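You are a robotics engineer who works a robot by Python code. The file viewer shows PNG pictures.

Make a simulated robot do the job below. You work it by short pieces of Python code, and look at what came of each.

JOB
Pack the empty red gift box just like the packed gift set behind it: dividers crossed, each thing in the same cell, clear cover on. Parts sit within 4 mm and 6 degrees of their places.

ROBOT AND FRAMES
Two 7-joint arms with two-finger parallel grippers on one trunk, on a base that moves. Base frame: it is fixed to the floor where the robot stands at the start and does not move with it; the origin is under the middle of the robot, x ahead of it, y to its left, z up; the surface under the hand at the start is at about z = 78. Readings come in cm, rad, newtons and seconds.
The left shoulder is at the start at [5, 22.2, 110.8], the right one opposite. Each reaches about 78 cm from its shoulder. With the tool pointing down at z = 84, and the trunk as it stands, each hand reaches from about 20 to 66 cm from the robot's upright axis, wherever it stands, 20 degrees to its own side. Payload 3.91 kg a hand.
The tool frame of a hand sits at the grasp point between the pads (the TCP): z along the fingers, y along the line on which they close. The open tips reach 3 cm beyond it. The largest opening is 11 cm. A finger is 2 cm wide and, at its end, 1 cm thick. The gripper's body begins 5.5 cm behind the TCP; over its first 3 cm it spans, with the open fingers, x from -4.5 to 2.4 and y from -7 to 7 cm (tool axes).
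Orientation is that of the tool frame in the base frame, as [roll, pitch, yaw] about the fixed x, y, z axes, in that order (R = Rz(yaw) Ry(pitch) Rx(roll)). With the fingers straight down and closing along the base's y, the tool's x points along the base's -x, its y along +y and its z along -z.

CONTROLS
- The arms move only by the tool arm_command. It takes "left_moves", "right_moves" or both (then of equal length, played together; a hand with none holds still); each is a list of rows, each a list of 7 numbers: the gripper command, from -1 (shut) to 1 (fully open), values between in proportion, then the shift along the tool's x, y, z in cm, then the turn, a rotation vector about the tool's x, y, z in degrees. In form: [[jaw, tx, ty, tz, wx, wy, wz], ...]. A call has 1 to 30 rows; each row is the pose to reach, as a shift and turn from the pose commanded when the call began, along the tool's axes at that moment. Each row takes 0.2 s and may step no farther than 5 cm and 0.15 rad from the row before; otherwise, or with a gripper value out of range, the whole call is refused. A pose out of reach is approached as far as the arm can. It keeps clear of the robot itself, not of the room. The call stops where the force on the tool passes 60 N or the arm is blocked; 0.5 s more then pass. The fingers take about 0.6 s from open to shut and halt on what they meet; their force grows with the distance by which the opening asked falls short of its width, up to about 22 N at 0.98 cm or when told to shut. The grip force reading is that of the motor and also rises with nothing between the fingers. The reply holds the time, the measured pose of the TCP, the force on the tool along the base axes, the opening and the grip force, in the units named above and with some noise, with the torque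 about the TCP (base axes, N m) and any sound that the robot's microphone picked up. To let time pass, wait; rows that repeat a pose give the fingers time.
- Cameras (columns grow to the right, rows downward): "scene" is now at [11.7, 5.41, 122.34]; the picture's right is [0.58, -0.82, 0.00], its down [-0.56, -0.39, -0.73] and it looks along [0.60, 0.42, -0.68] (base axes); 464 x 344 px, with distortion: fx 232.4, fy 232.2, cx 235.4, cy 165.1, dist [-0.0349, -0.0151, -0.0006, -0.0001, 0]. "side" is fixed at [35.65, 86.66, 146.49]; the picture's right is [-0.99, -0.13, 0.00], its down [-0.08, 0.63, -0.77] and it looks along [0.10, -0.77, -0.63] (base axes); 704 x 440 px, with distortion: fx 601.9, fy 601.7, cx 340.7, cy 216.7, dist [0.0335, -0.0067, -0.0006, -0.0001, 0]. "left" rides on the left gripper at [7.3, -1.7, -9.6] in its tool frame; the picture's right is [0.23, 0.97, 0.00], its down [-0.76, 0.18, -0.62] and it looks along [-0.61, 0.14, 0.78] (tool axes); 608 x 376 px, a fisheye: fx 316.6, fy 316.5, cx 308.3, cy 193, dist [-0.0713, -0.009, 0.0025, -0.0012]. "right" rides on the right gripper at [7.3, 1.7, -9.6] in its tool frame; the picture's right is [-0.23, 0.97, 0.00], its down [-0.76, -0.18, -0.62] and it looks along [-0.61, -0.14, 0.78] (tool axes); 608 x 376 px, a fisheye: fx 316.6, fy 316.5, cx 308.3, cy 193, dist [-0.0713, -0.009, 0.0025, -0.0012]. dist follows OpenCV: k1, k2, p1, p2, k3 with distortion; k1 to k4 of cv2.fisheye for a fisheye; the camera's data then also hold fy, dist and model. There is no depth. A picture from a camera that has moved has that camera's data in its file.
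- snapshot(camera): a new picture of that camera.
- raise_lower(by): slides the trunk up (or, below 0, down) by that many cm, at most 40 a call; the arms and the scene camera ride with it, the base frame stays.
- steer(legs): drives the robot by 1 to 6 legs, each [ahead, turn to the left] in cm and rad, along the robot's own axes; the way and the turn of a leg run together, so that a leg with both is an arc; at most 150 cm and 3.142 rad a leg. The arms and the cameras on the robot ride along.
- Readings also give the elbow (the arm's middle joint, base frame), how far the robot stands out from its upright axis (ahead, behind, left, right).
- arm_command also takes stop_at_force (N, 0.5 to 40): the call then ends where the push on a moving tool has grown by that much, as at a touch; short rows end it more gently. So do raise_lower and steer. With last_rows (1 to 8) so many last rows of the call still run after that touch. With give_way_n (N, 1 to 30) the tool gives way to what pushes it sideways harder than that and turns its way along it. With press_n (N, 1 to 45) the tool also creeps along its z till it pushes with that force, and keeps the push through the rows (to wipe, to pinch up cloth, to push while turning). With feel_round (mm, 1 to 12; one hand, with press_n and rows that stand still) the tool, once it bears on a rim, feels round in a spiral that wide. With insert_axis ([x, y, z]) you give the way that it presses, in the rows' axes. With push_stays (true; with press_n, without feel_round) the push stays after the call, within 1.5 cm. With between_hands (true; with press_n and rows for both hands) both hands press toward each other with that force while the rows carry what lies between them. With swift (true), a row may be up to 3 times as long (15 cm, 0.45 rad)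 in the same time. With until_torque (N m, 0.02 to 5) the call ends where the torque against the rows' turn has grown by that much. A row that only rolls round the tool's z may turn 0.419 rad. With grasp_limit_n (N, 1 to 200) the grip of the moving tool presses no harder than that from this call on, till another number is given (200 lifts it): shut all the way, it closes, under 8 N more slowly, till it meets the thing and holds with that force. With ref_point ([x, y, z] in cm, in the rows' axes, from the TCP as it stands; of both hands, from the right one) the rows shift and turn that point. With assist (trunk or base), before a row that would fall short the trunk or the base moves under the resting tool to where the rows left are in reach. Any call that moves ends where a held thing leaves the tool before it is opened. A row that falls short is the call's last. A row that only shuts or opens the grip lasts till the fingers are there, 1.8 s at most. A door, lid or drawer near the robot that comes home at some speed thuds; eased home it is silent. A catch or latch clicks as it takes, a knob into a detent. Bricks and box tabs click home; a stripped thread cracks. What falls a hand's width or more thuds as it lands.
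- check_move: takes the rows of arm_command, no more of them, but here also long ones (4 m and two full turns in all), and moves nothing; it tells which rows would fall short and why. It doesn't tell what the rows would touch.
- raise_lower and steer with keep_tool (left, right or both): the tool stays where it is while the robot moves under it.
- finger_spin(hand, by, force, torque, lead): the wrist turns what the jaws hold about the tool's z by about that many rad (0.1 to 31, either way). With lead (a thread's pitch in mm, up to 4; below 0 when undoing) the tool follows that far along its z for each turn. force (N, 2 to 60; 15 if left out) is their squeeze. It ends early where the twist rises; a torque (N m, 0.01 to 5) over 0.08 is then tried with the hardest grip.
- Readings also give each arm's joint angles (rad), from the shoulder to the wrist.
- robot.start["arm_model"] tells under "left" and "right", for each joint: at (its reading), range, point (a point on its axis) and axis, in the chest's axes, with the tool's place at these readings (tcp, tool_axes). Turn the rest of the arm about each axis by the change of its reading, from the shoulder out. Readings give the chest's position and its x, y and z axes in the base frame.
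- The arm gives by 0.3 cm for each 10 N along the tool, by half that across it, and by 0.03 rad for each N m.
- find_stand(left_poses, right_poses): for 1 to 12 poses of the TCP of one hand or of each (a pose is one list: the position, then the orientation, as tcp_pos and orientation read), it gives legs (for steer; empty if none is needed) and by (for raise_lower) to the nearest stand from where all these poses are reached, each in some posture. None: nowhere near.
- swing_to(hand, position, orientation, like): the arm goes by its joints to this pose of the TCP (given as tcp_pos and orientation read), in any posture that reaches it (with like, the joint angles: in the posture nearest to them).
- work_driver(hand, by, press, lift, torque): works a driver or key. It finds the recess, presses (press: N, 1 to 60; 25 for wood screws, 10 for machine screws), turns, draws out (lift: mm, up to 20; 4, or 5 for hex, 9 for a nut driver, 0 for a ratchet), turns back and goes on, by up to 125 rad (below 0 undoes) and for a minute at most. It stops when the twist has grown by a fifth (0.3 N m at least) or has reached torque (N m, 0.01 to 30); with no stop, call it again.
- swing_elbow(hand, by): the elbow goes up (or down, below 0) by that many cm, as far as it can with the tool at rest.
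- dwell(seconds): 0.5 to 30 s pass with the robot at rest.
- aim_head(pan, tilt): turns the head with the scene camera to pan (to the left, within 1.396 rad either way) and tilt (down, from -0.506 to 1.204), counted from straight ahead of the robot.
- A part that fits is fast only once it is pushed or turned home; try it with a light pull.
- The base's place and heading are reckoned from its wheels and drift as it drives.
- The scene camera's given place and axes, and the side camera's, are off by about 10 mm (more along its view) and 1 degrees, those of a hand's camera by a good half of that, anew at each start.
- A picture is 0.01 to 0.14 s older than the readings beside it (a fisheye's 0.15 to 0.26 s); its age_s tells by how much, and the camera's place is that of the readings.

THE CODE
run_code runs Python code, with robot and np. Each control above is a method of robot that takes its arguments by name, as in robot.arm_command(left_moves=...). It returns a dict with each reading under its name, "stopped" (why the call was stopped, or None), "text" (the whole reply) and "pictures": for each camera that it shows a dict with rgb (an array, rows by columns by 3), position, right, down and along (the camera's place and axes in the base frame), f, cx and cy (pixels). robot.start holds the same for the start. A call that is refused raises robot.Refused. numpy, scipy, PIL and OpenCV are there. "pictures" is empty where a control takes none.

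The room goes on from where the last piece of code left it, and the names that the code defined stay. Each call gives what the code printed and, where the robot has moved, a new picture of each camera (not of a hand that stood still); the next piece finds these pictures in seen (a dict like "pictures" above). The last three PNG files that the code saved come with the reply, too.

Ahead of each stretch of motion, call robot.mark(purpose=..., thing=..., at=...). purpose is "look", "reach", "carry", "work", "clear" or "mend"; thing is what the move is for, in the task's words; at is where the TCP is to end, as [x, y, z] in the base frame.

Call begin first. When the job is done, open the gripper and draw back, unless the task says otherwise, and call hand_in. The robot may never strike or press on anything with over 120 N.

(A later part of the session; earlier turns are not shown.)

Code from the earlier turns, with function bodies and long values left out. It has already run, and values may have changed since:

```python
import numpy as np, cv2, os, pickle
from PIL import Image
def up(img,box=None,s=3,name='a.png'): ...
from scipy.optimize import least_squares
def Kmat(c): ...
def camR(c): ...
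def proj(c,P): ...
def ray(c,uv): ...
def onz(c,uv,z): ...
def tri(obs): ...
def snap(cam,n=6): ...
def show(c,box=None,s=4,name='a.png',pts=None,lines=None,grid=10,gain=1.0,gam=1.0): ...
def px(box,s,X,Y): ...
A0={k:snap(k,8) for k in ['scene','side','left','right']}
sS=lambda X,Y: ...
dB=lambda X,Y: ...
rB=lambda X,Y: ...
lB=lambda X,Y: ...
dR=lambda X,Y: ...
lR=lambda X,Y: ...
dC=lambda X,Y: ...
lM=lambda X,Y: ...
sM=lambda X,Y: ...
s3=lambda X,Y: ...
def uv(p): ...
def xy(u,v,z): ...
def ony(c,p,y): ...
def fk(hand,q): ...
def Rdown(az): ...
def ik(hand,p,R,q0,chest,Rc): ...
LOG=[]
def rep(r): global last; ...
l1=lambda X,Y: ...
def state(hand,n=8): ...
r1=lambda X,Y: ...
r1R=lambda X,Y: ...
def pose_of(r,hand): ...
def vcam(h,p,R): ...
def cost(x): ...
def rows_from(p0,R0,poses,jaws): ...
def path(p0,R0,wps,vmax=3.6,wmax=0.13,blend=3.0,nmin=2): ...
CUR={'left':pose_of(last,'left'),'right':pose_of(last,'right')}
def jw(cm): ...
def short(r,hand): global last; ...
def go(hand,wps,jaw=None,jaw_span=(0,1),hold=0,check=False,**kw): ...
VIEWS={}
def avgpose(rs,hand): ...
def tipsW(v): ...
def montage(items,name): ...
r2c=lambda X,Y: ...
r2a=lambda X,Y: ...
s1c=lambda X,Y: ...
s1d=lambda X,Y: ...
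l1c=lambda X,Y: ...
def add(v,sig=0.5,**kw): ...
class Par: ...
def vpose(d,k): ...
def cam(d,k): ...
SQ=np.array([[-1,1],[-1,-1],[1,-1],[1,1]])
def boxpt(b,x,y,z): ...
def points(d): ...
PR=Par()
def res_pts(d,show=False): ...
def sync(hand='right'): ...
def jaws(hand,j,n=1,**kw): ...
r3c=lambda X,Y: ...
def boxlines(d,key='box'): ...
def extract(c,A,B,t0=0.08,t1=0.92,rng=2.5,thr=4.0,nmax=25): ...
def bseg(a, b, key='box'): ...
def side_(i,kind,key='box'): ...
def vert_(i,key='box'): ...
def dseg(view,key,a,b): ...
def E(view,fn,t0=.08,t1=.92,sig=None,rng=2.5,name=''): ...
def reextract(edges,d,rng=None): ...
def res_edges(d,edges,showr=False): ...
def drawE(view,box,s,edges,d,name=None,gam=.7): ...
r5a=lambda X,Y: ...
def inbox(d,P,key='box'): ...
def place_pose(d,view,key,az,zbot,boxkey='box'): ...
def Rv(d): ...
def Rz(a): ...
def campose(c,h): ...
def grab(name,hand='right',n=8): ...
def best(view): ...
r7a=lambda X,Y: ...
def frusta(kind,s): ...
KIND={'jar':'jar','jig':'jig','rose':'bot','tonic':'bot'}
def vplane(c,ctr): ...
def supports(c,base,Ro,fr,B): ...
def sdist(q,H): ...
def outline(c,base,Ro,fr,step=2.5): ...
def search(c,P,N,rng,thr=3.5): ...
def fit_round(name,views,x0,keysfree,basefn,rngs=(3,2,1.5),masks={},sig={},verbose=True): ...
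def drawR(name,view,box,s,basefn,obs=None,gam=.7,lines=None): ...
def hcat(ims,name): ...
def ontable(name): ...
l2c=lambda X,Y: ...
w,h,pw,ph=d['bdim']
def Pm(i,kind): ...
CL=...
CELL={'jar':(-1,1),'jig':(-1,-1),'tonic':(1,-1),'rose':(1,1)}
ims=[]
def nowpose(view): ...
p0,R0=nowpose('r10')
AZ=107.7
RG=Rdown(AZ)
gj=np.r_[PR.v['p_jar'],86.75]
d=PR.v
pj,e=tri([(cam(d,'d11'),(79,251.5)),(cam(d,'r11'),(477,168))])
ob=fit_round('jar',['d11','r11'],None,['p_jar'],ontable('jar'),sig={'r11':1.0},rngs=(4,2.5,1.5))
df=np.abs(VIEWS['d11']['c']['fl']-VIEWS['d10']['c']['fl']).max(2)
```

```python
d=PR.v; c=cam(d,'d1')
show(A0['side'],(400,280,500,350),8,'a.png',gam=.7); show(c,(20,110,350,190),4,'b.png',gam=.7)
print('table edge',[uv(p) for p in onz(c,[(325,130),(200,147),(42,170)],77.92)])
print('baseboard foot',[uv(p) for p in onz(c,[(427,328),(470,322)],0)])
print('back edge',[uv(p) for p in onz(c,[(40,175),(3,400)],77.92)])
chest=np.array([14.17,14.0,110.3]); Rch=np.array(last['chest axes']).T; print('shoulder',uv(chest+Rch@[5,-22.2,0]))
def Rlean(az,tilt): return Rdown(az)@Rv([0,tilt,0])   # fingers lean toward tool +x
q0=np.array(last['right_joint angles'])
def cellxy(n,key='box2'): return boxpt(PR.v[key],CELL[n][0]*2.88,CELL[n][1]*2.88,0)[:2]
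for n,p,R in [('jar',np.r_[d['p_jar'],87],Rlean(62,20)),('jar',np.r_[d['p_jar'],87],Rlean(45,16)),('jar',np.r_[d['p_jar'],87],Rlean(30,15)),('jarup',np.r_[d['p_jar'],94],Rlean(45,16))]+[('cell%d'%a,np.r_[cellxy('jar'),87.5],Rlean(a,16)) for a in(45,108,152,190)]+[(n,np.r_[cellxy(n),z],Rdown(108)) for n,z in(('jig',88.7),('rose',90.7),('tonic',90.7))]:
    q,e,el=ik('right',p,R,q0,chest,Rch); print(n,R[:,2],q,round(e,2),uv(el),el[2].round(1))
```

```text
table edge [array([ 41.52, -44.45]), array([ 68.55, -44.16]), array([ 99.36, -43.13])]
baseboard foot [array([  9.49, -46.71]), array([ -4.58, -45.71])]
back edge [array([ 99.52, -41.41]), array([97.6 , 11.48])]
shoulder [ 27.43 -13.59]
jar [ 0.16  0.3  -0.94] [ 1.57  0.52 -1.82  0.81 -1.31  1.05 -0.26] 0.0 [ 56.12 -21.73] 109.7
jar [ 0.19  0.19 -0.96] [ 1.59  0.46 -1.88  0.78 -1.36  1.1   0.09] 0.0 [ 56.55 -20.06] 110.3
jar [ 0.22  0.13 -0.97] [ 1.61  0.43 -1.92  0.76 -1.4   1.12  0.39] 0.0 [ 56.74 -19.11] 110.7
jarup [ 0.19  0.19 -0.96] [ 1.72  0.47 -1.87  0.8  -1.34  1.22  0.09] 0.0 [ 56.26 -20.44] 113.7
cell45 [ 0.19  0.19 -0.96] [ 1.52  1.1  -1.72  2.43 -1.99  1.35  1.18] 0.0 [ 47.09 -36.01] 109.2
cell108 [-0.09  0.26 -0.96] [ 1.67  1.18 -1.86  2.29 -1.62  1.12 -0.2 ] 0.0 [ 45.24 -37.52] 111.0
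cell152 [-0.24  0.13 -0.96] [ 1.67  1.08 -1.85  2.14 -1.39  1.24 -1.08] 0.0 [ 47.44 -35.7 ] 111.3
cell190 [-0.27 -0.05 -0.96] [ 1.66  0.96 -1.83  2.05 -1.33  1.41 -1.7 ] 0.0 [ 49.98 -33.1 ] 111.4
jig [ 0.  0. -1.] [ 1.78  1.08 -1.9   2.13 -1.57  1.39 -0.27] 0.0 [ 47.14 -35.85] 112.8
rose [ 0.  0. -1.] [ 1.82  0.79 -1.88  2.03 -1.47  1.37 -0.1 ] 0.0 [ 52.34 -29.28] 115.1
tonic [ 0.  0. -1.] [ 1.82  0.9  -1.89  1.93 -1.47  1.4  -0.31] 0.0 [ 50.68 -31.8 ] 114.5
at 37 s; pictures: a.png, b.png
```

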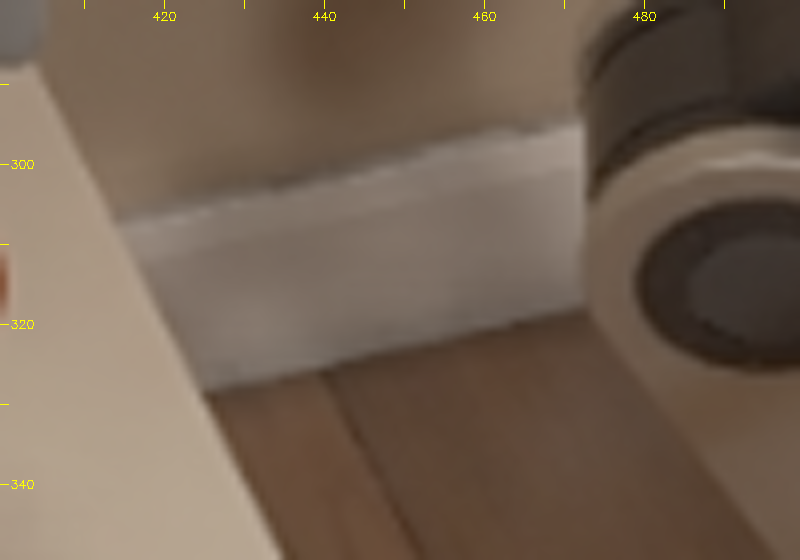

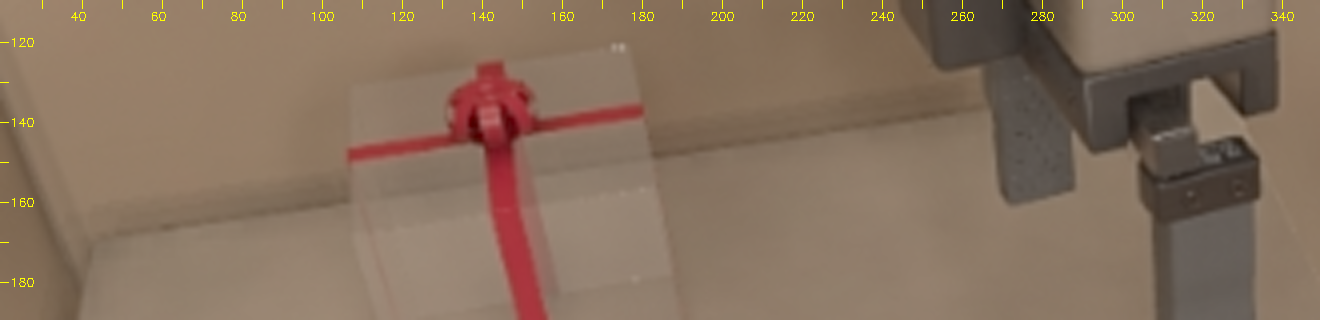

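```python
p0,R0=nowpose('r11'); CUR['right']=(p0,R0)
RJ=Rlean(45,16); gj=np.r_[PR.v['p_jar'],85.85-0.9]-2.05*RJ[:,2]
wp=[(p0+[0,0,5.5],R0),(gj+[-.5,-.3,5.5],RJ),(gj+[0,0,3.3],RJ)]
go('right',wp+[(gj,RJ)],check=True,blend=2)
robot.mark(purpose='mend',thing='jar',at=[float(v) for v in gj])
r=go('right',wp,blend=2,vmax=3)
c=grab('r12'); nowpose('r12'); grab('d12','side')
hcat([drawR('jar','r12',(180,40,430,280),4,ontable('jar')),drawR('jar','d12',(55,225,125,305),8,ontable('jar'))],'a.png')
```

```text
14 every row is in reach
t 40.4 stopped: None | tcp [83.01 27.52 90.39] az 44.86 zax [ 19.61  19.74 -96.05] F [-0.1, 0.7, -0.2] T [-0.03, 0.0, -0.03] open 6.14 grip 0.0
   q [1.693, 0.492, -1.929, 0.846, -1.321, 1.141, 0.12] elbow uv [ 55.74 -20.96] 112.31 chest [14.25, 13.95, 109.7]
    ["right joints allow a turn about the tool's z of: [2.967, -3.142]"]
r12 pose by camera [83.11 27.4  90.26] az 45.02 [ 19.58  19.65 -96.07]
at 40 s; pictures: scene, right, side, a.png
```

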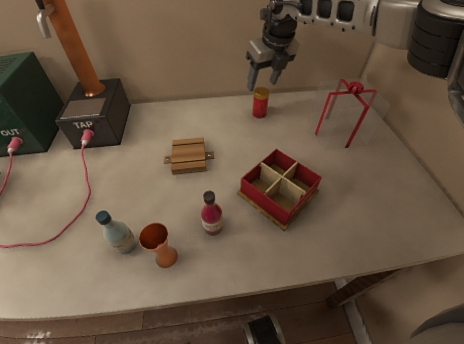

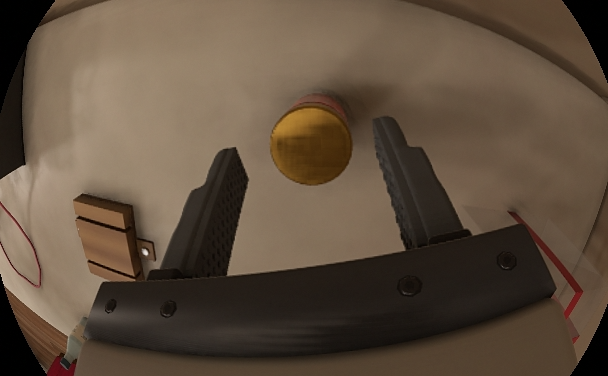

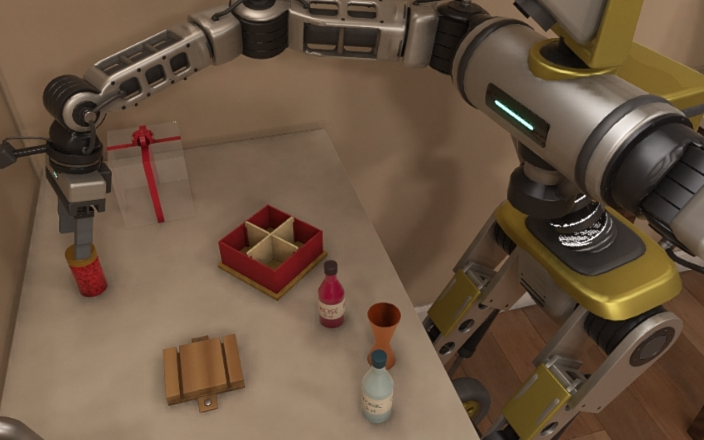

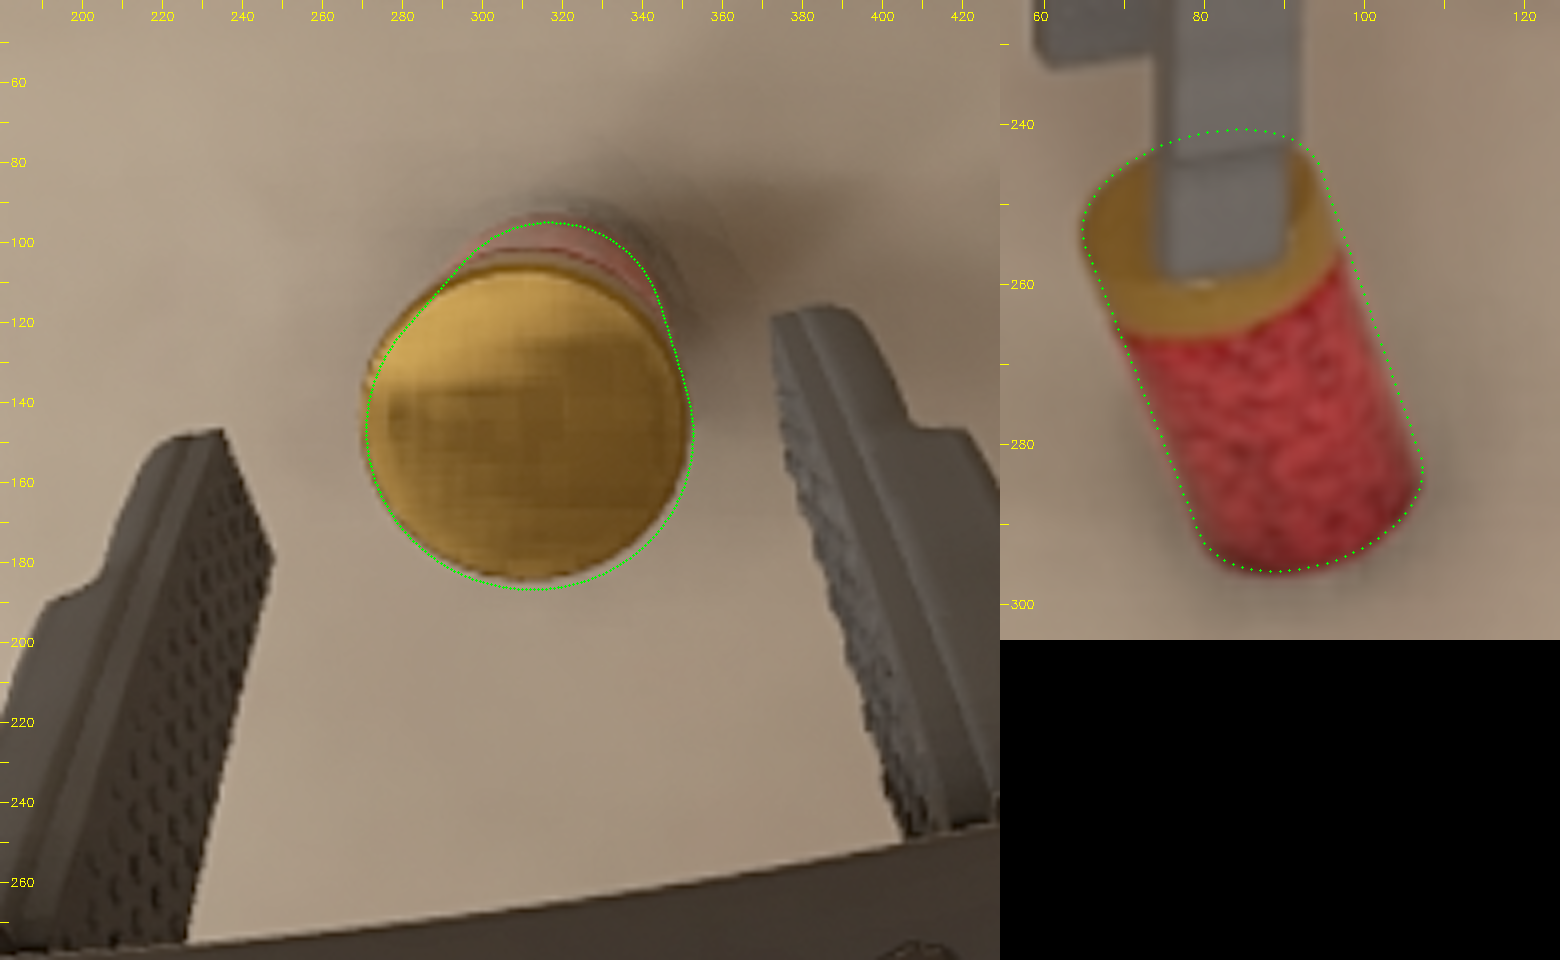

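```python
p0,R0=nowpose('r12'); CUR['right']=(p0,R0)
gj=gj+R0@[0.1,-0.05,0]*[1,1,0]
robot.mark(purpose='reach',thing='jar',at=[float(v) for v in gj])
r=go('right',[(gj,RJ)],jaw=jw(5.4),vmax=1.6)
r=jaws('right',-1)
c=grab('r13'); nowpose('r13'); grab('d13','side')
hcat([drawR('jar','r13',(180,40,430,280),4,ontable('jar')),drawR('jar','d13',(55,225,125,305),8,ontable('jar'))],'a.png')
```

```text
t 41.6 stopped: None | tcp [82.81 27.4  87.01] az 44.86 zax [ 19.47  19.88 -96.05] F [-0.5, -0.1, -1.2] T [0.0, 0.01, 0.04] open 5.48 grip 0.0
   q [1.63, 0.489, -1.932, 0.84, -1.335, 1.082, 0.122] elbow uv [ 56.44 -21.07] 110.61 chest [14.25, 13.95, 109.7]
    ["right joints allow a turn about the tool's z of: [2.967, -3.142]"]
t 42.6 stopped: None | tcp [82.85 27.41 87.03] az 44.92 zax [ 19.18  19.63 -96.16] F [-0.7, 0.1, -0.4] T [-0.02, -0.03, -0.02] open 4.19 grip 21.9
   q [1.628, 0.483, -1.93, 0.829, -1.332, 1.087, 0.115] elbow uv [ 56.59 -20.8 ] 110.54 chest [14.24, 13.95, 109.7]
    ["right joints allow a turn about the tool's z of: [2.967, -3.142]"]
r13 pose by camera [82.99 27.25 86.9 ] az 44.99 [ 19.15  19.63 -96.17]
at 43 s; pictures: scene, right, side, a.png
```

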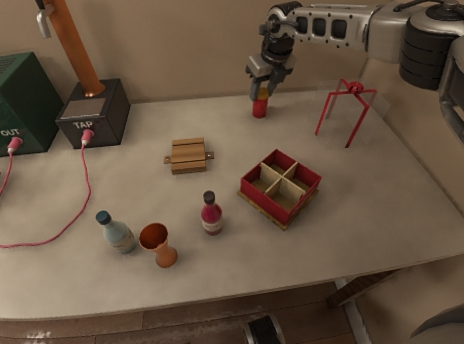

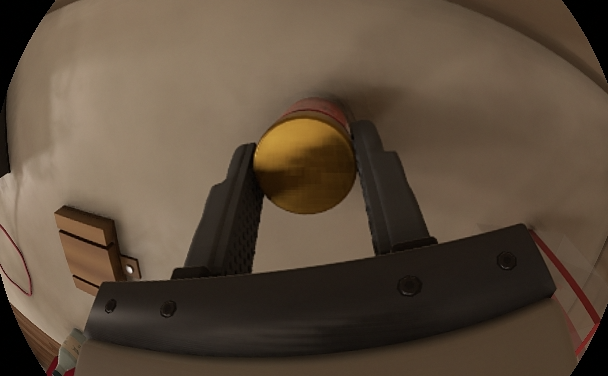

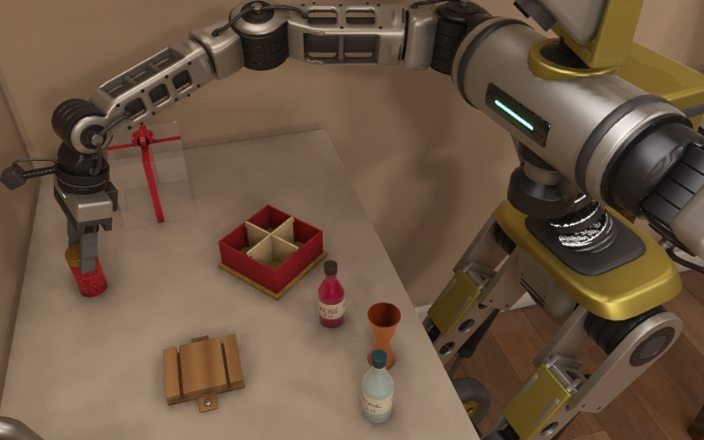

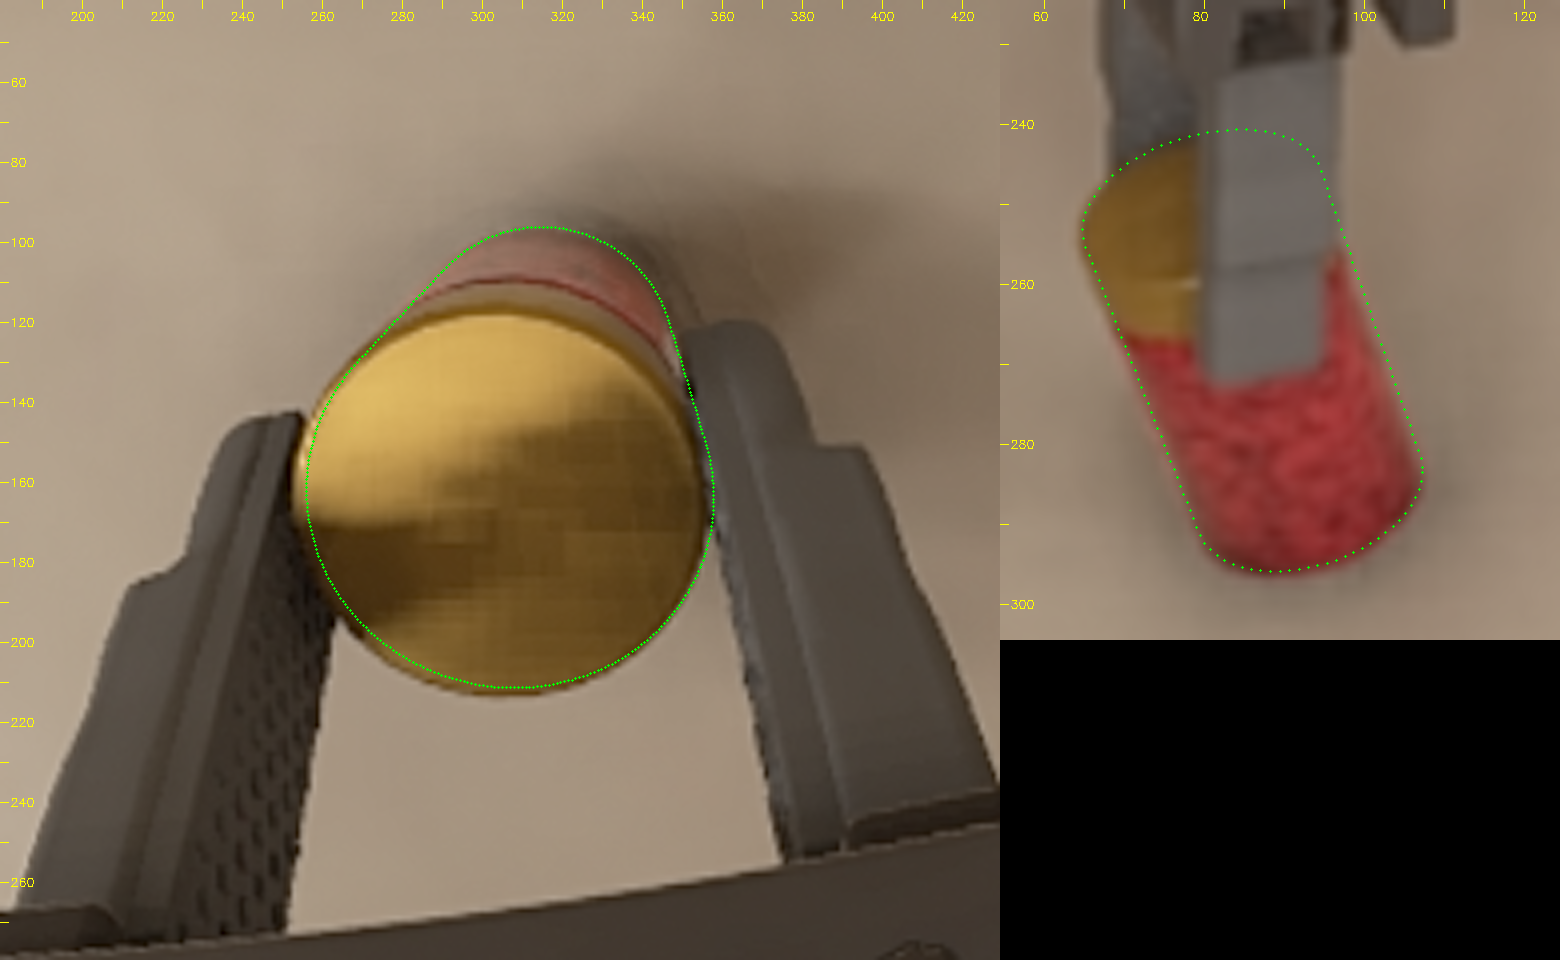

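```python
def fit_box_side(view,key,init,extra=()):
    PR.add(key,PR.v[init].copy()); L=[]
    def e(fn,a=.08,b=.92): L.append(dict(v=view,fn=fn,t0=a,t1=b,sig=.4,rng=1.8,name=''))
    for i in(2,0): e(vert_(i,key),.15,.85)
    for i in(2,3): e(side_(i,'w',key))
    for _ in range(2):
        reextract(L,PR.v); PR.solve(lambda d:res_edges(d,L),keys=[key],verbose=False)
    print(key,PR.v[key],'+-',PR.sd[key]); return L
fit_box_side('d9','boxt','box2'); print(PR.v['box2']); BOFF=PR.v['box2']-PR.v['boxt']
fit_box_side('d13','box3','box2'); PR.v['box3']=PR.v['box3']+BOFF
def hold(name,view):
    p,R=nowpose(view); base=np.r_[PR.v['p_'+name],PR.v['z0']]
    return R.T@(base-p),R.T
def tcp_for(inhand,base,dyaw,R0):
    R=Rz(dyaw)@R0; return base-R@inhand,R
p0,R0=nowpose('r13'); CUR['right']=(p0,R0)
ih,Rih=hold('jar','r13'); ih[1]=0; print(ih)
hv,Rh=tcp_for(ih,np.r_[cellxy('jar','box3'),84.9],152.7-45,R0)
wp=[(p0+[-.5,-.2,8],R0),(hv+[1,.3,1.8],Rh),(hv,Rh)]
go('right',wp,check=True,blend=4)
robot.mark(purpose='carry',thing='jar',at=[float(hv[0]),float(hv[1]),float(hv[2]-6.25)])
r=go('right',wp,blend=4,vmax=3.2)
c=grab('r14'); nowpose('r14'); grab('d14','side'); grab('s14','scene')
def inhandfn(key,view):
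    def f(d,v):
        p,R=vpose(d,view); e=d[key]; return p+R@e[:3],R@Rv(e[3:])@RIH[key]
    return f
RIH={'hjar':Rih}; PR.add('hjar',np.r_[ih,0,0,0],[.3,.3,.1,3,3,.01])
hcat([drawR('jar','r14',(150,0,470,280),4,inhandfn('hjar','r14'),lines=boxlines(PR.v,'box3'))],'a.png')
hcat([drawR('jar','d14',(205,160,345,310),6,inhandfn('hjar','r14'),lines=boxlines(PR.v,'box3'))],'b.png')
```

```text
boxt [56.92 17.7  62.68] +- [0.02 0.02 0.3 ]
[56.92 17.7  62.68]
box3 [56.91 17.64 62.74] +- [0.02 0.02 0.3 ]
[-1.9   0.    8.87]
19 every row is in reach
t 46.9 stopped: None | tcp [53.59 16.2  93.95] az 152.52 zax [-24.92  11.77 -96.13] F [-0.2, 0.2, -0.7] T [-0.03, -0.01, -0.01] open 4.19 grip 21.5
   q [1.847, 1.091, -1.787, 2.126, -1.196, 1.405, -1.089] elbow uv [ 46.55 -36.11] 113.25 chest [14.27, 13.98, 109.44]
    ["right joints allow a turn about the tool's z of: [4.189, -1.92]"]
r14 pose by camera [53.6  16.14 94.03] az 152.68 [-25.01  11.66 -96.12]
at 47 s; pictures: scene, right, side, a.png, b.png
```

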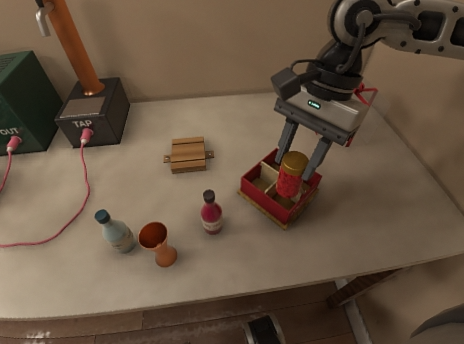

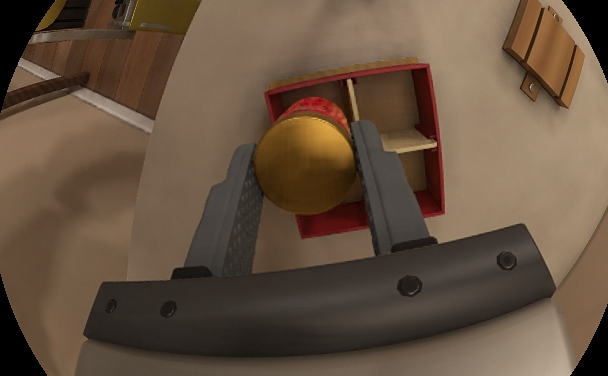

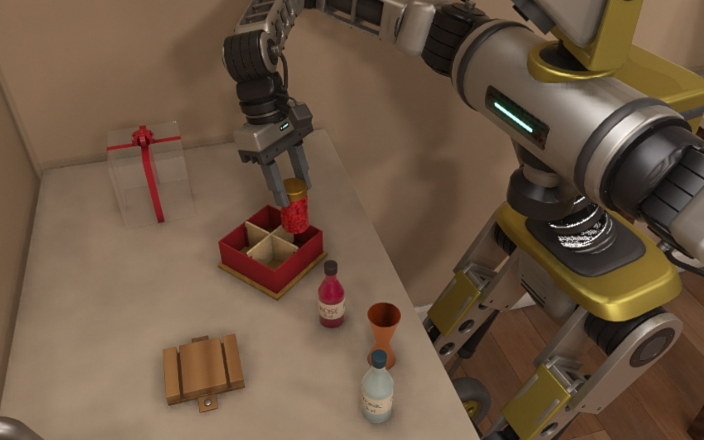

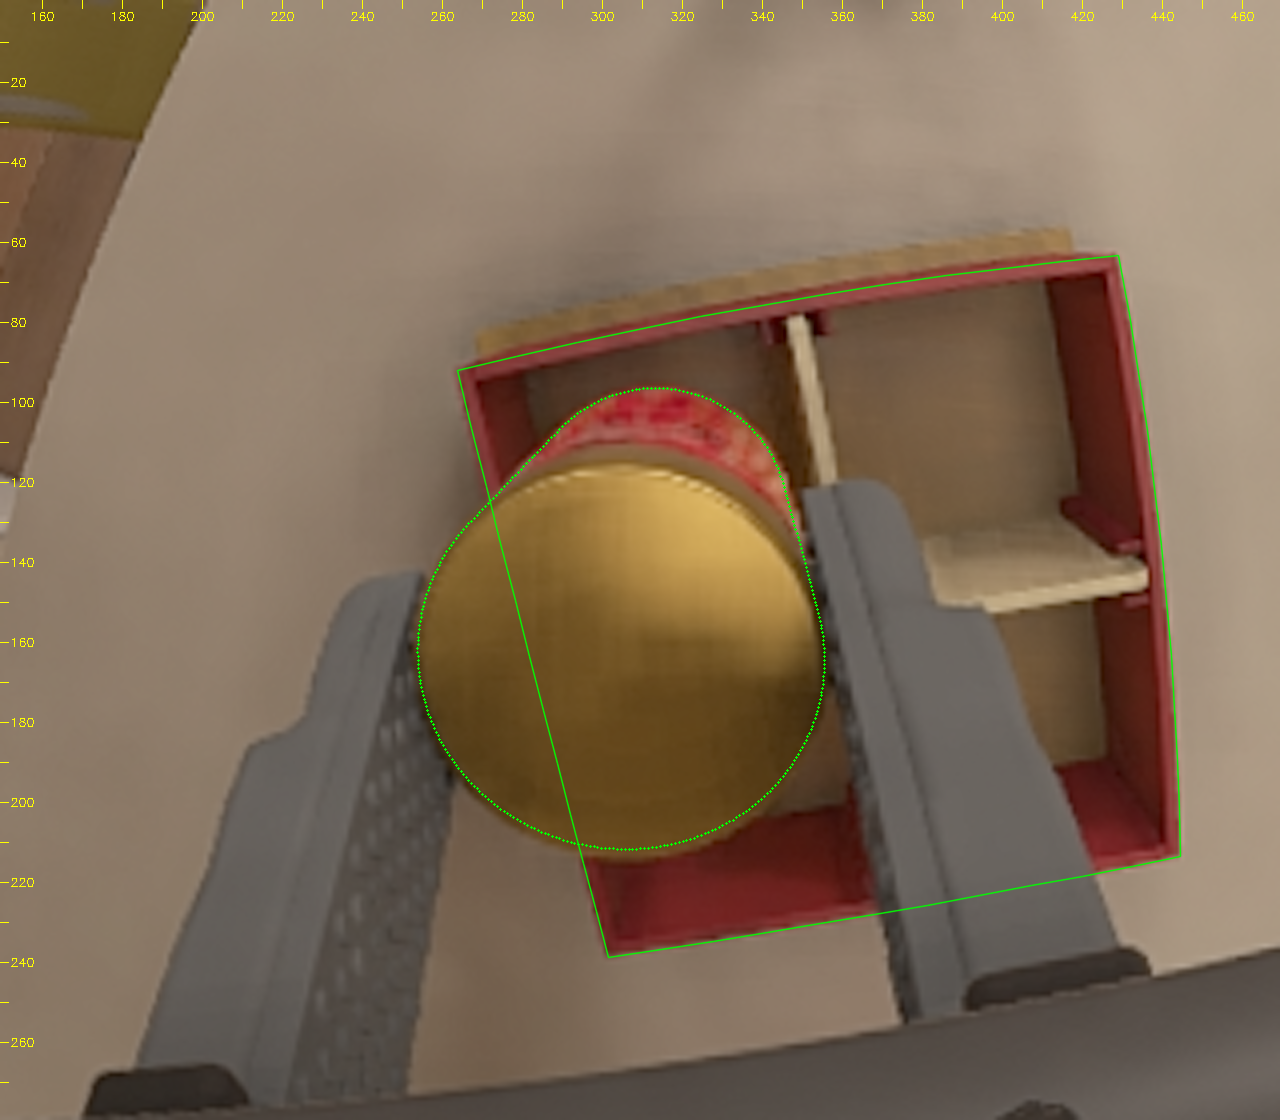

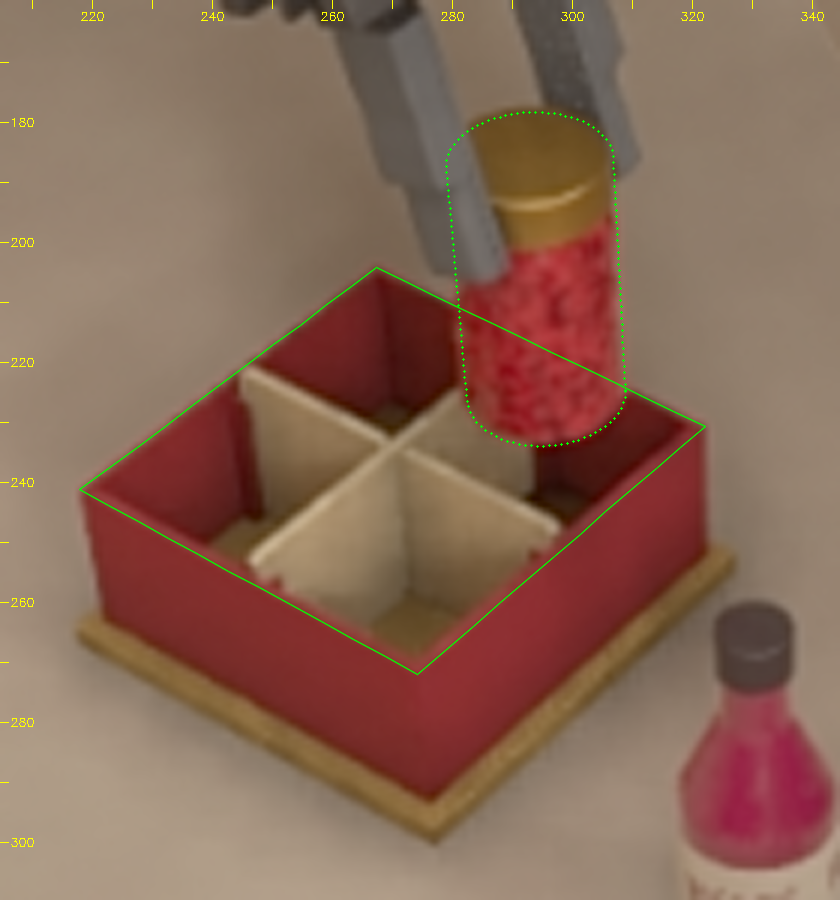

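```python
def lower(name,key,view,boxkey,over=0.15,force=3):
    d=PR.v; base,Ro=inhandfn(key,view)(d,view); p,R=vpose(d,view)
    ax=Ro[:,2]; corr=np.cross(ax,[0,0,1.]); Rc=Rv(np.degrees(corr)); RT=Rc@R
    tgt=np.r_[cellxy(name,boxkey),d['z0'][0]+d['bdim2'][1]]
    pT=tgt-RT@d[key][:3]
    print('base in box',inbox(d,base,boxkey),'tilt',np.degrees(corr),'move',pT-p)
    CUR['right']=(p,R)
    robot.mark(purpose='carry',thing={'jar':'jar','jig':'jigger','rose':'rose bottle','tonic':'tonic bottle'}[name],at=[float(v) for v in pT])
    return go('right',[(np.r_[pT[:2],p[2]-0.7],RT),(pT-[0,0,over],RT)],vmax=0.9,blend=.3,stop_at_force=force)
ob=fit_round('jar',['r14','d14'],None,['hjar'],inhandfn('hjar','r14'),sig={'r14':1.2,'d14':.4},masks={'r14':lambda P:(P[:,1]<125)|(P[:,1]>185)})
r=lower('jar','hjar','r14','box3')
c=grab('r15'); nowpose('r15'); grab('d15','side')
def incell(name,key,boxkey): 
    return lambda d,v:(boxpt(d[boxkey],d[key][0],d[key][1],d['z0'][0]+d['bdim2'][1]+d[key][2]),Rv([d[key][3],d[key][4],0]))
for n in CELL: PR.add('f_'+n,[CELL[n][0]*2.88,CELL[n][1]*2.88,0,0,0],[1,1,.05,.3,.3])
hcat([drawR('jar','r15',(150,0,470,280),3,incell('jar','f_jar','box3'),lines=boxlines(PR.v,'box3')),drawR('jar','d15',(205,180,345,310),6,incell('jar','f_jar','box3'),lines=boxlines(PR.v,'box3'))],'a.png')
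```

```text
rms 0.92 141
  hjar [-1.85  0.07  8.73 -0.64  0.52  0.  ] +- [0.02 0.02 0.03 0.24 0.21 0.01]
base in box [[-2.86  2.9   7.17]] tilt [-0.46 -0.43  0.  ] move [-0.06  0.04 -6.43]
t 50.3 stopped: stopped in row 10 (right hand): the force on the tool changed by as much as was asked; the commanded pose now lies on the row's line, as far along as the tool got | tcp [53.52 16.12 87.71] az 152.58 zax [-24.08  11.08 -96.42] F [-0.1, -0.8, 0.4] T [-0.01, 0.02, 0.01] open 4.19 grip 21.8
   q [1.717, 1.077, -1.874, 2.124, -1.354, 1.267, -1.101] elbow uv [ 47.65 -35.71] 111.43 chest [14.22, 13.93, 109.55]
    ["right joints allow a turn about the tool's z of: [4.189, -1.92]", "stopped in row 10 (right hand): the force on the tool changed by as much as was asked; the commanded pose now lies on the row's line, as far along as the tool got"]
r15 pose by camera [53.61 16.21 87.8 ] az 152.60 [-24.12  11.29 -96.39]
at 50 s; pictures: scene, right, side, a.png
```

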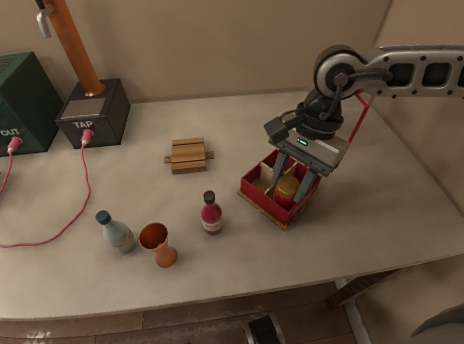

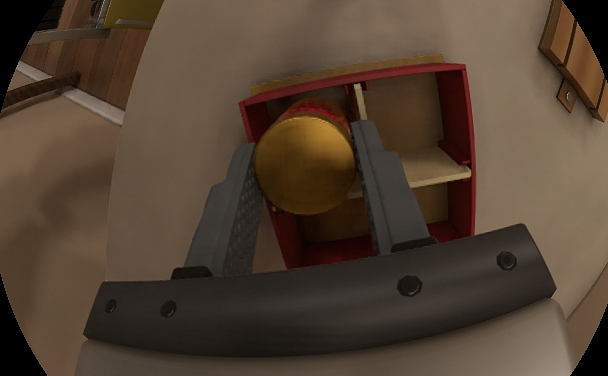

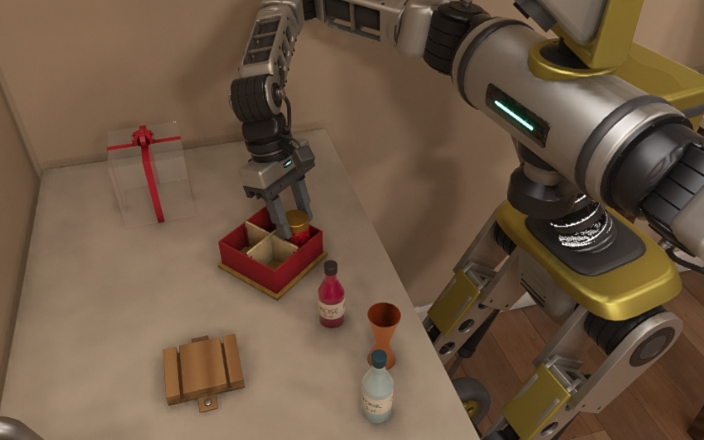

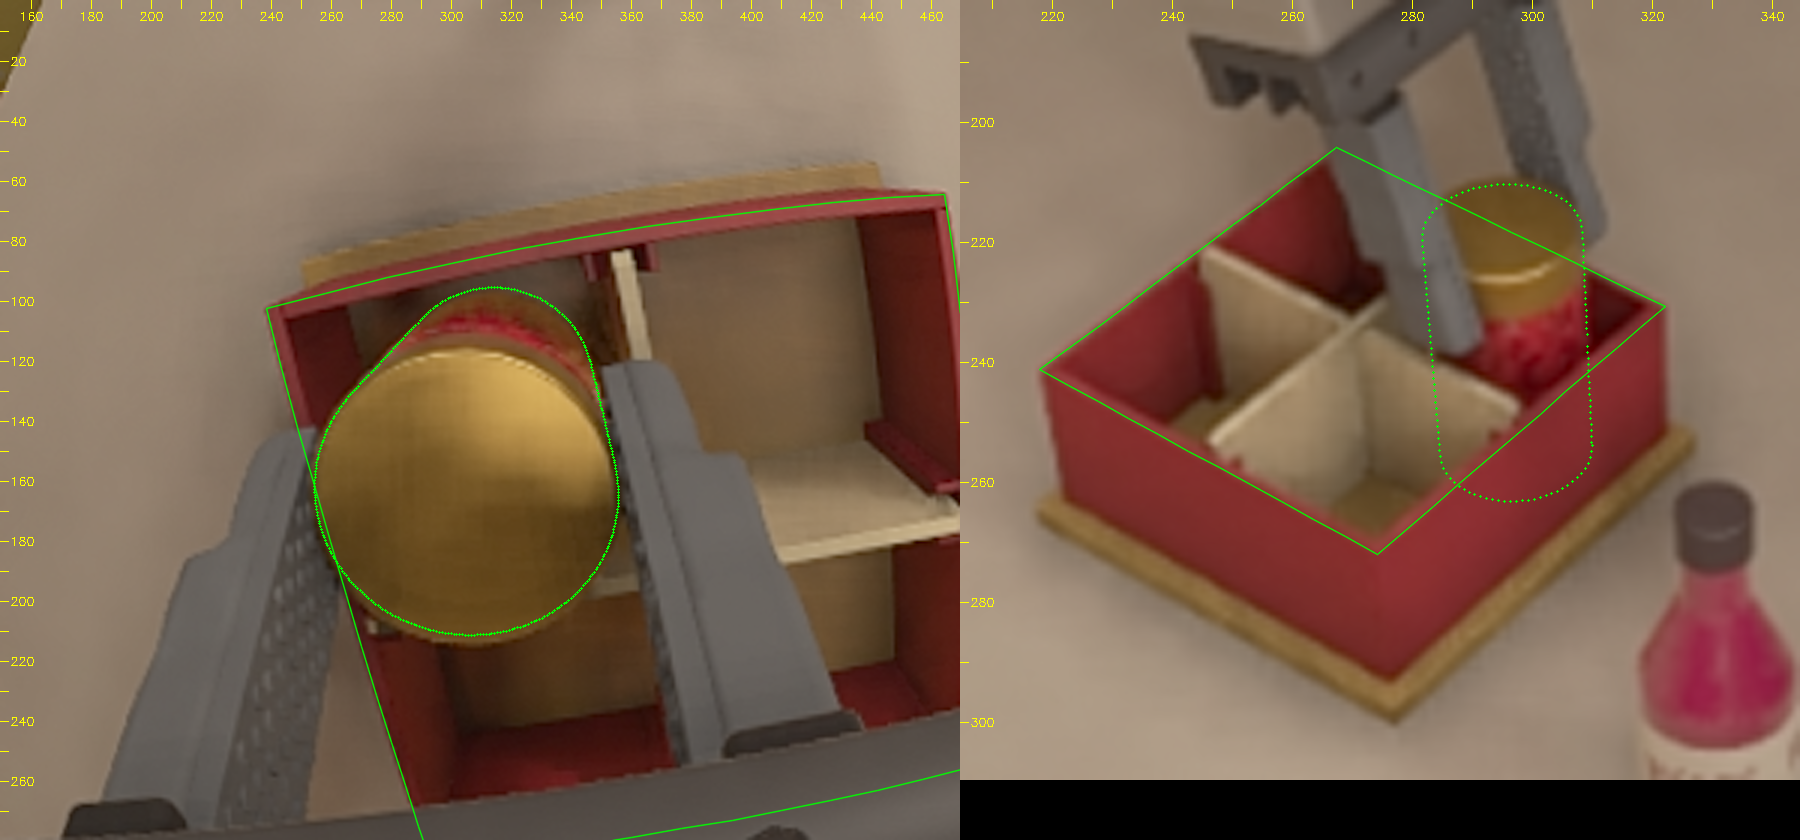

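```python
p0,R0=nowpose('r15'); CUR['right']=(p0,R0)
robot.mark(purpose='clear',thing='jar',at=[float(p0[0]),float(p0[1]),94.0])
r=jaws('right',jw(5.8),2)
RG=Rdown(152.7); gg=np.r_[PR.v['p_jig'],88.0]
robot.mark(purpose='reach',thing='jigger',at=[float(v) for v in gg])
r=go('right',[(p0+[0,0,7.5],R0),(gg+[0,0,7],RG),(gg+[0,0,3.2],RG)],jaw=jw(6.2),blend=2.5,vmax=3.2)
c=grab('r16'); nowpose('r16'); grab('d16','side')
hcat([drawR('jig','r16',(180,0,430,280),3,ontable('jig')),drawR('jar','d16',(205,190,345,310),6,incell('jar','f_jar','box3'),lines=boxlines(PR.v,'box3'))],'a.png')
```

```text
t 51.1 stopped: None | tcp [53.51 16.12 87.7 ] az 152.58 zax [-24.08  11.08 -96.42] F [-0.3, -0.2, -0.8] T [0.0, -0.04, 0.0] open 5.79 grip 0.1
   q [1.717, 1.077, -1.874, 2.124, -1.354, 1.267, -1.101] elbow uv [ 47.65 -35.71] 111.43 chest [14.22, 13.93, 109.55]
    ["right joints allow a turn about the tool's z of: [4.189, -1.92]"]
t 54.1 stopped: None | tcp [37.22 34.78 91.05] az 152.69 zax [  -0.02   -0.04 -100.  ] F [0.5, 1.3, 0.8] T [0.0, 0.0, -0.01] open 6.09 grip 0.0
   q [1.862, 0.086, -1.806, 1.902, -1.356, 1.286, -0.332] elbow uv [55.76 -9.29] 117.98 chest [14.23, 13.93, 109.57]
    ["right joints allow a turn about the tool's z of: [3.665, -2.618]"]
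r16 pose by camera [37.26 34.91 91.09] az 152.85 [   0.17   -0.02 -100.  ]
at 54 s; pictures: scene, right, side, a.png
```

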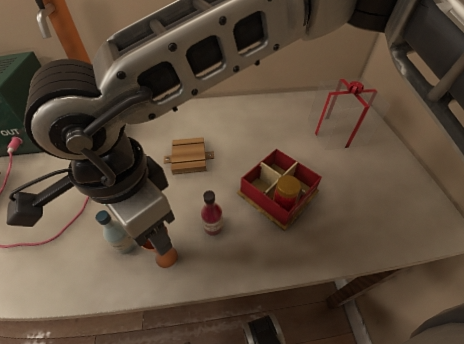

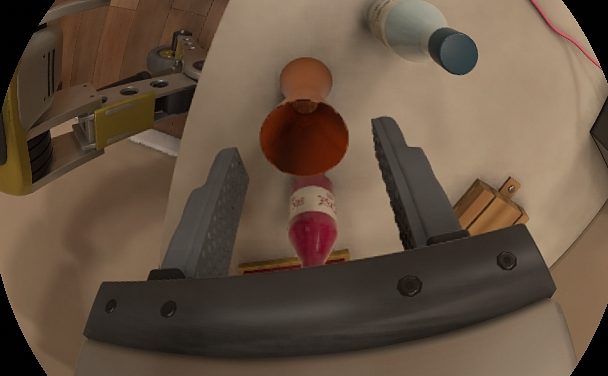

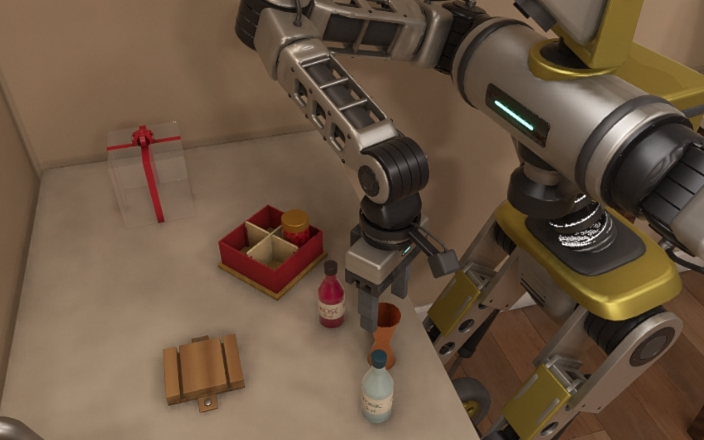

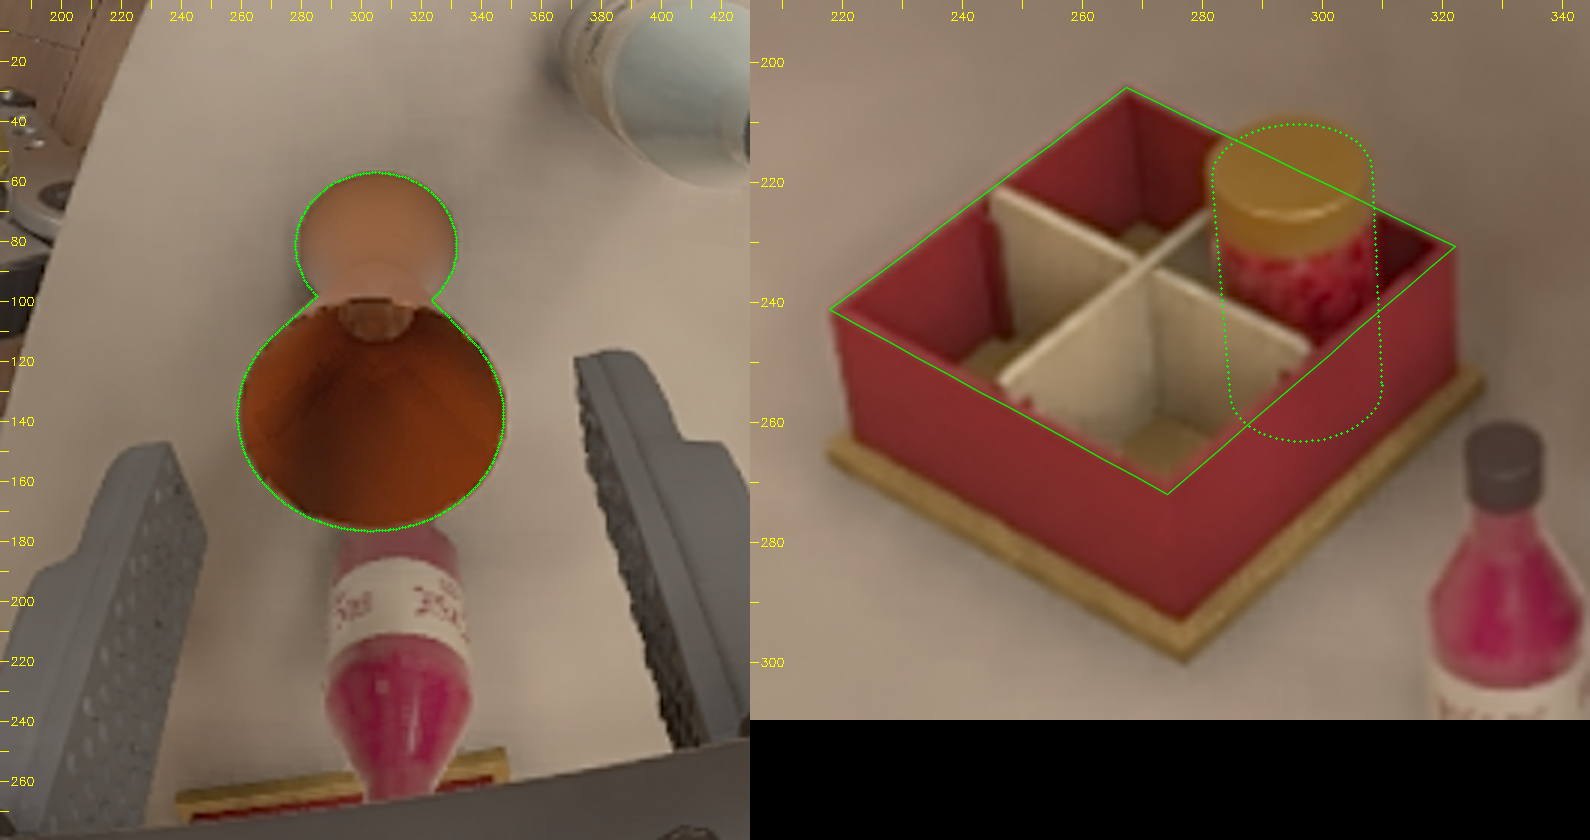

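```python
p0,R0=nowpose('r16'); CUR['right']=(p0,R0)
r=go('right',[(gg,RG)],jaw=jw(5.4),vmax=1.6)
r=jaws('right',-1)
c=grab('r17'); nowpose('r17'); grab('d17','side')
hcat([drawR('jig','r17',(180,0,430,280),4,ontable('jig')),drawR('jig','d17',(345,285,425,380),8,ontable('jig'))],'a.png')
```

```text
t 55.4 stopped: None | tcp [37.21 34.61 88.09] az 152.69 zax [  -0.07   -0.14 -100.  ] F [-0.1, 0.7, -0.1] T [-0.01, -0.03, 0.01] open 5.44 grip 0.0
   q [1.812, 0.073, -1.862, 1.908, -1.424, 1.239, -0.307] elbow uv [56.01 -8.66] 116.61 chest [14.22, 13.93, 109.57]
    ["right joints allow a turn about the tool's z of: [3.665, -2.618]"]
t 56.3 stopped: None | tcp [37.22 34.61 88.11] az 152.69 zax [  -0.07   -0.14 -100.  ] F [-0.1, 0.3, 0.2] T [0.01, 0.0, -0.04] open 4.26 grip 21.4
   q [1.812, 0.073, -1.862, 1.908, -1.424, 1.241, -0.309] elbow uv [56.01 -8.66] 116.61 chest [14.23, 13.93, 109.57]
    ["right joints allow a turn about the tool's z of: [3.665, -2.618]"]
r17 pose by camera [37.12 34.46 88.14] az 152.73 [   0.15   -0.19 -100.  ]
at 56 s; pictures: scene, right, side, a.png
```

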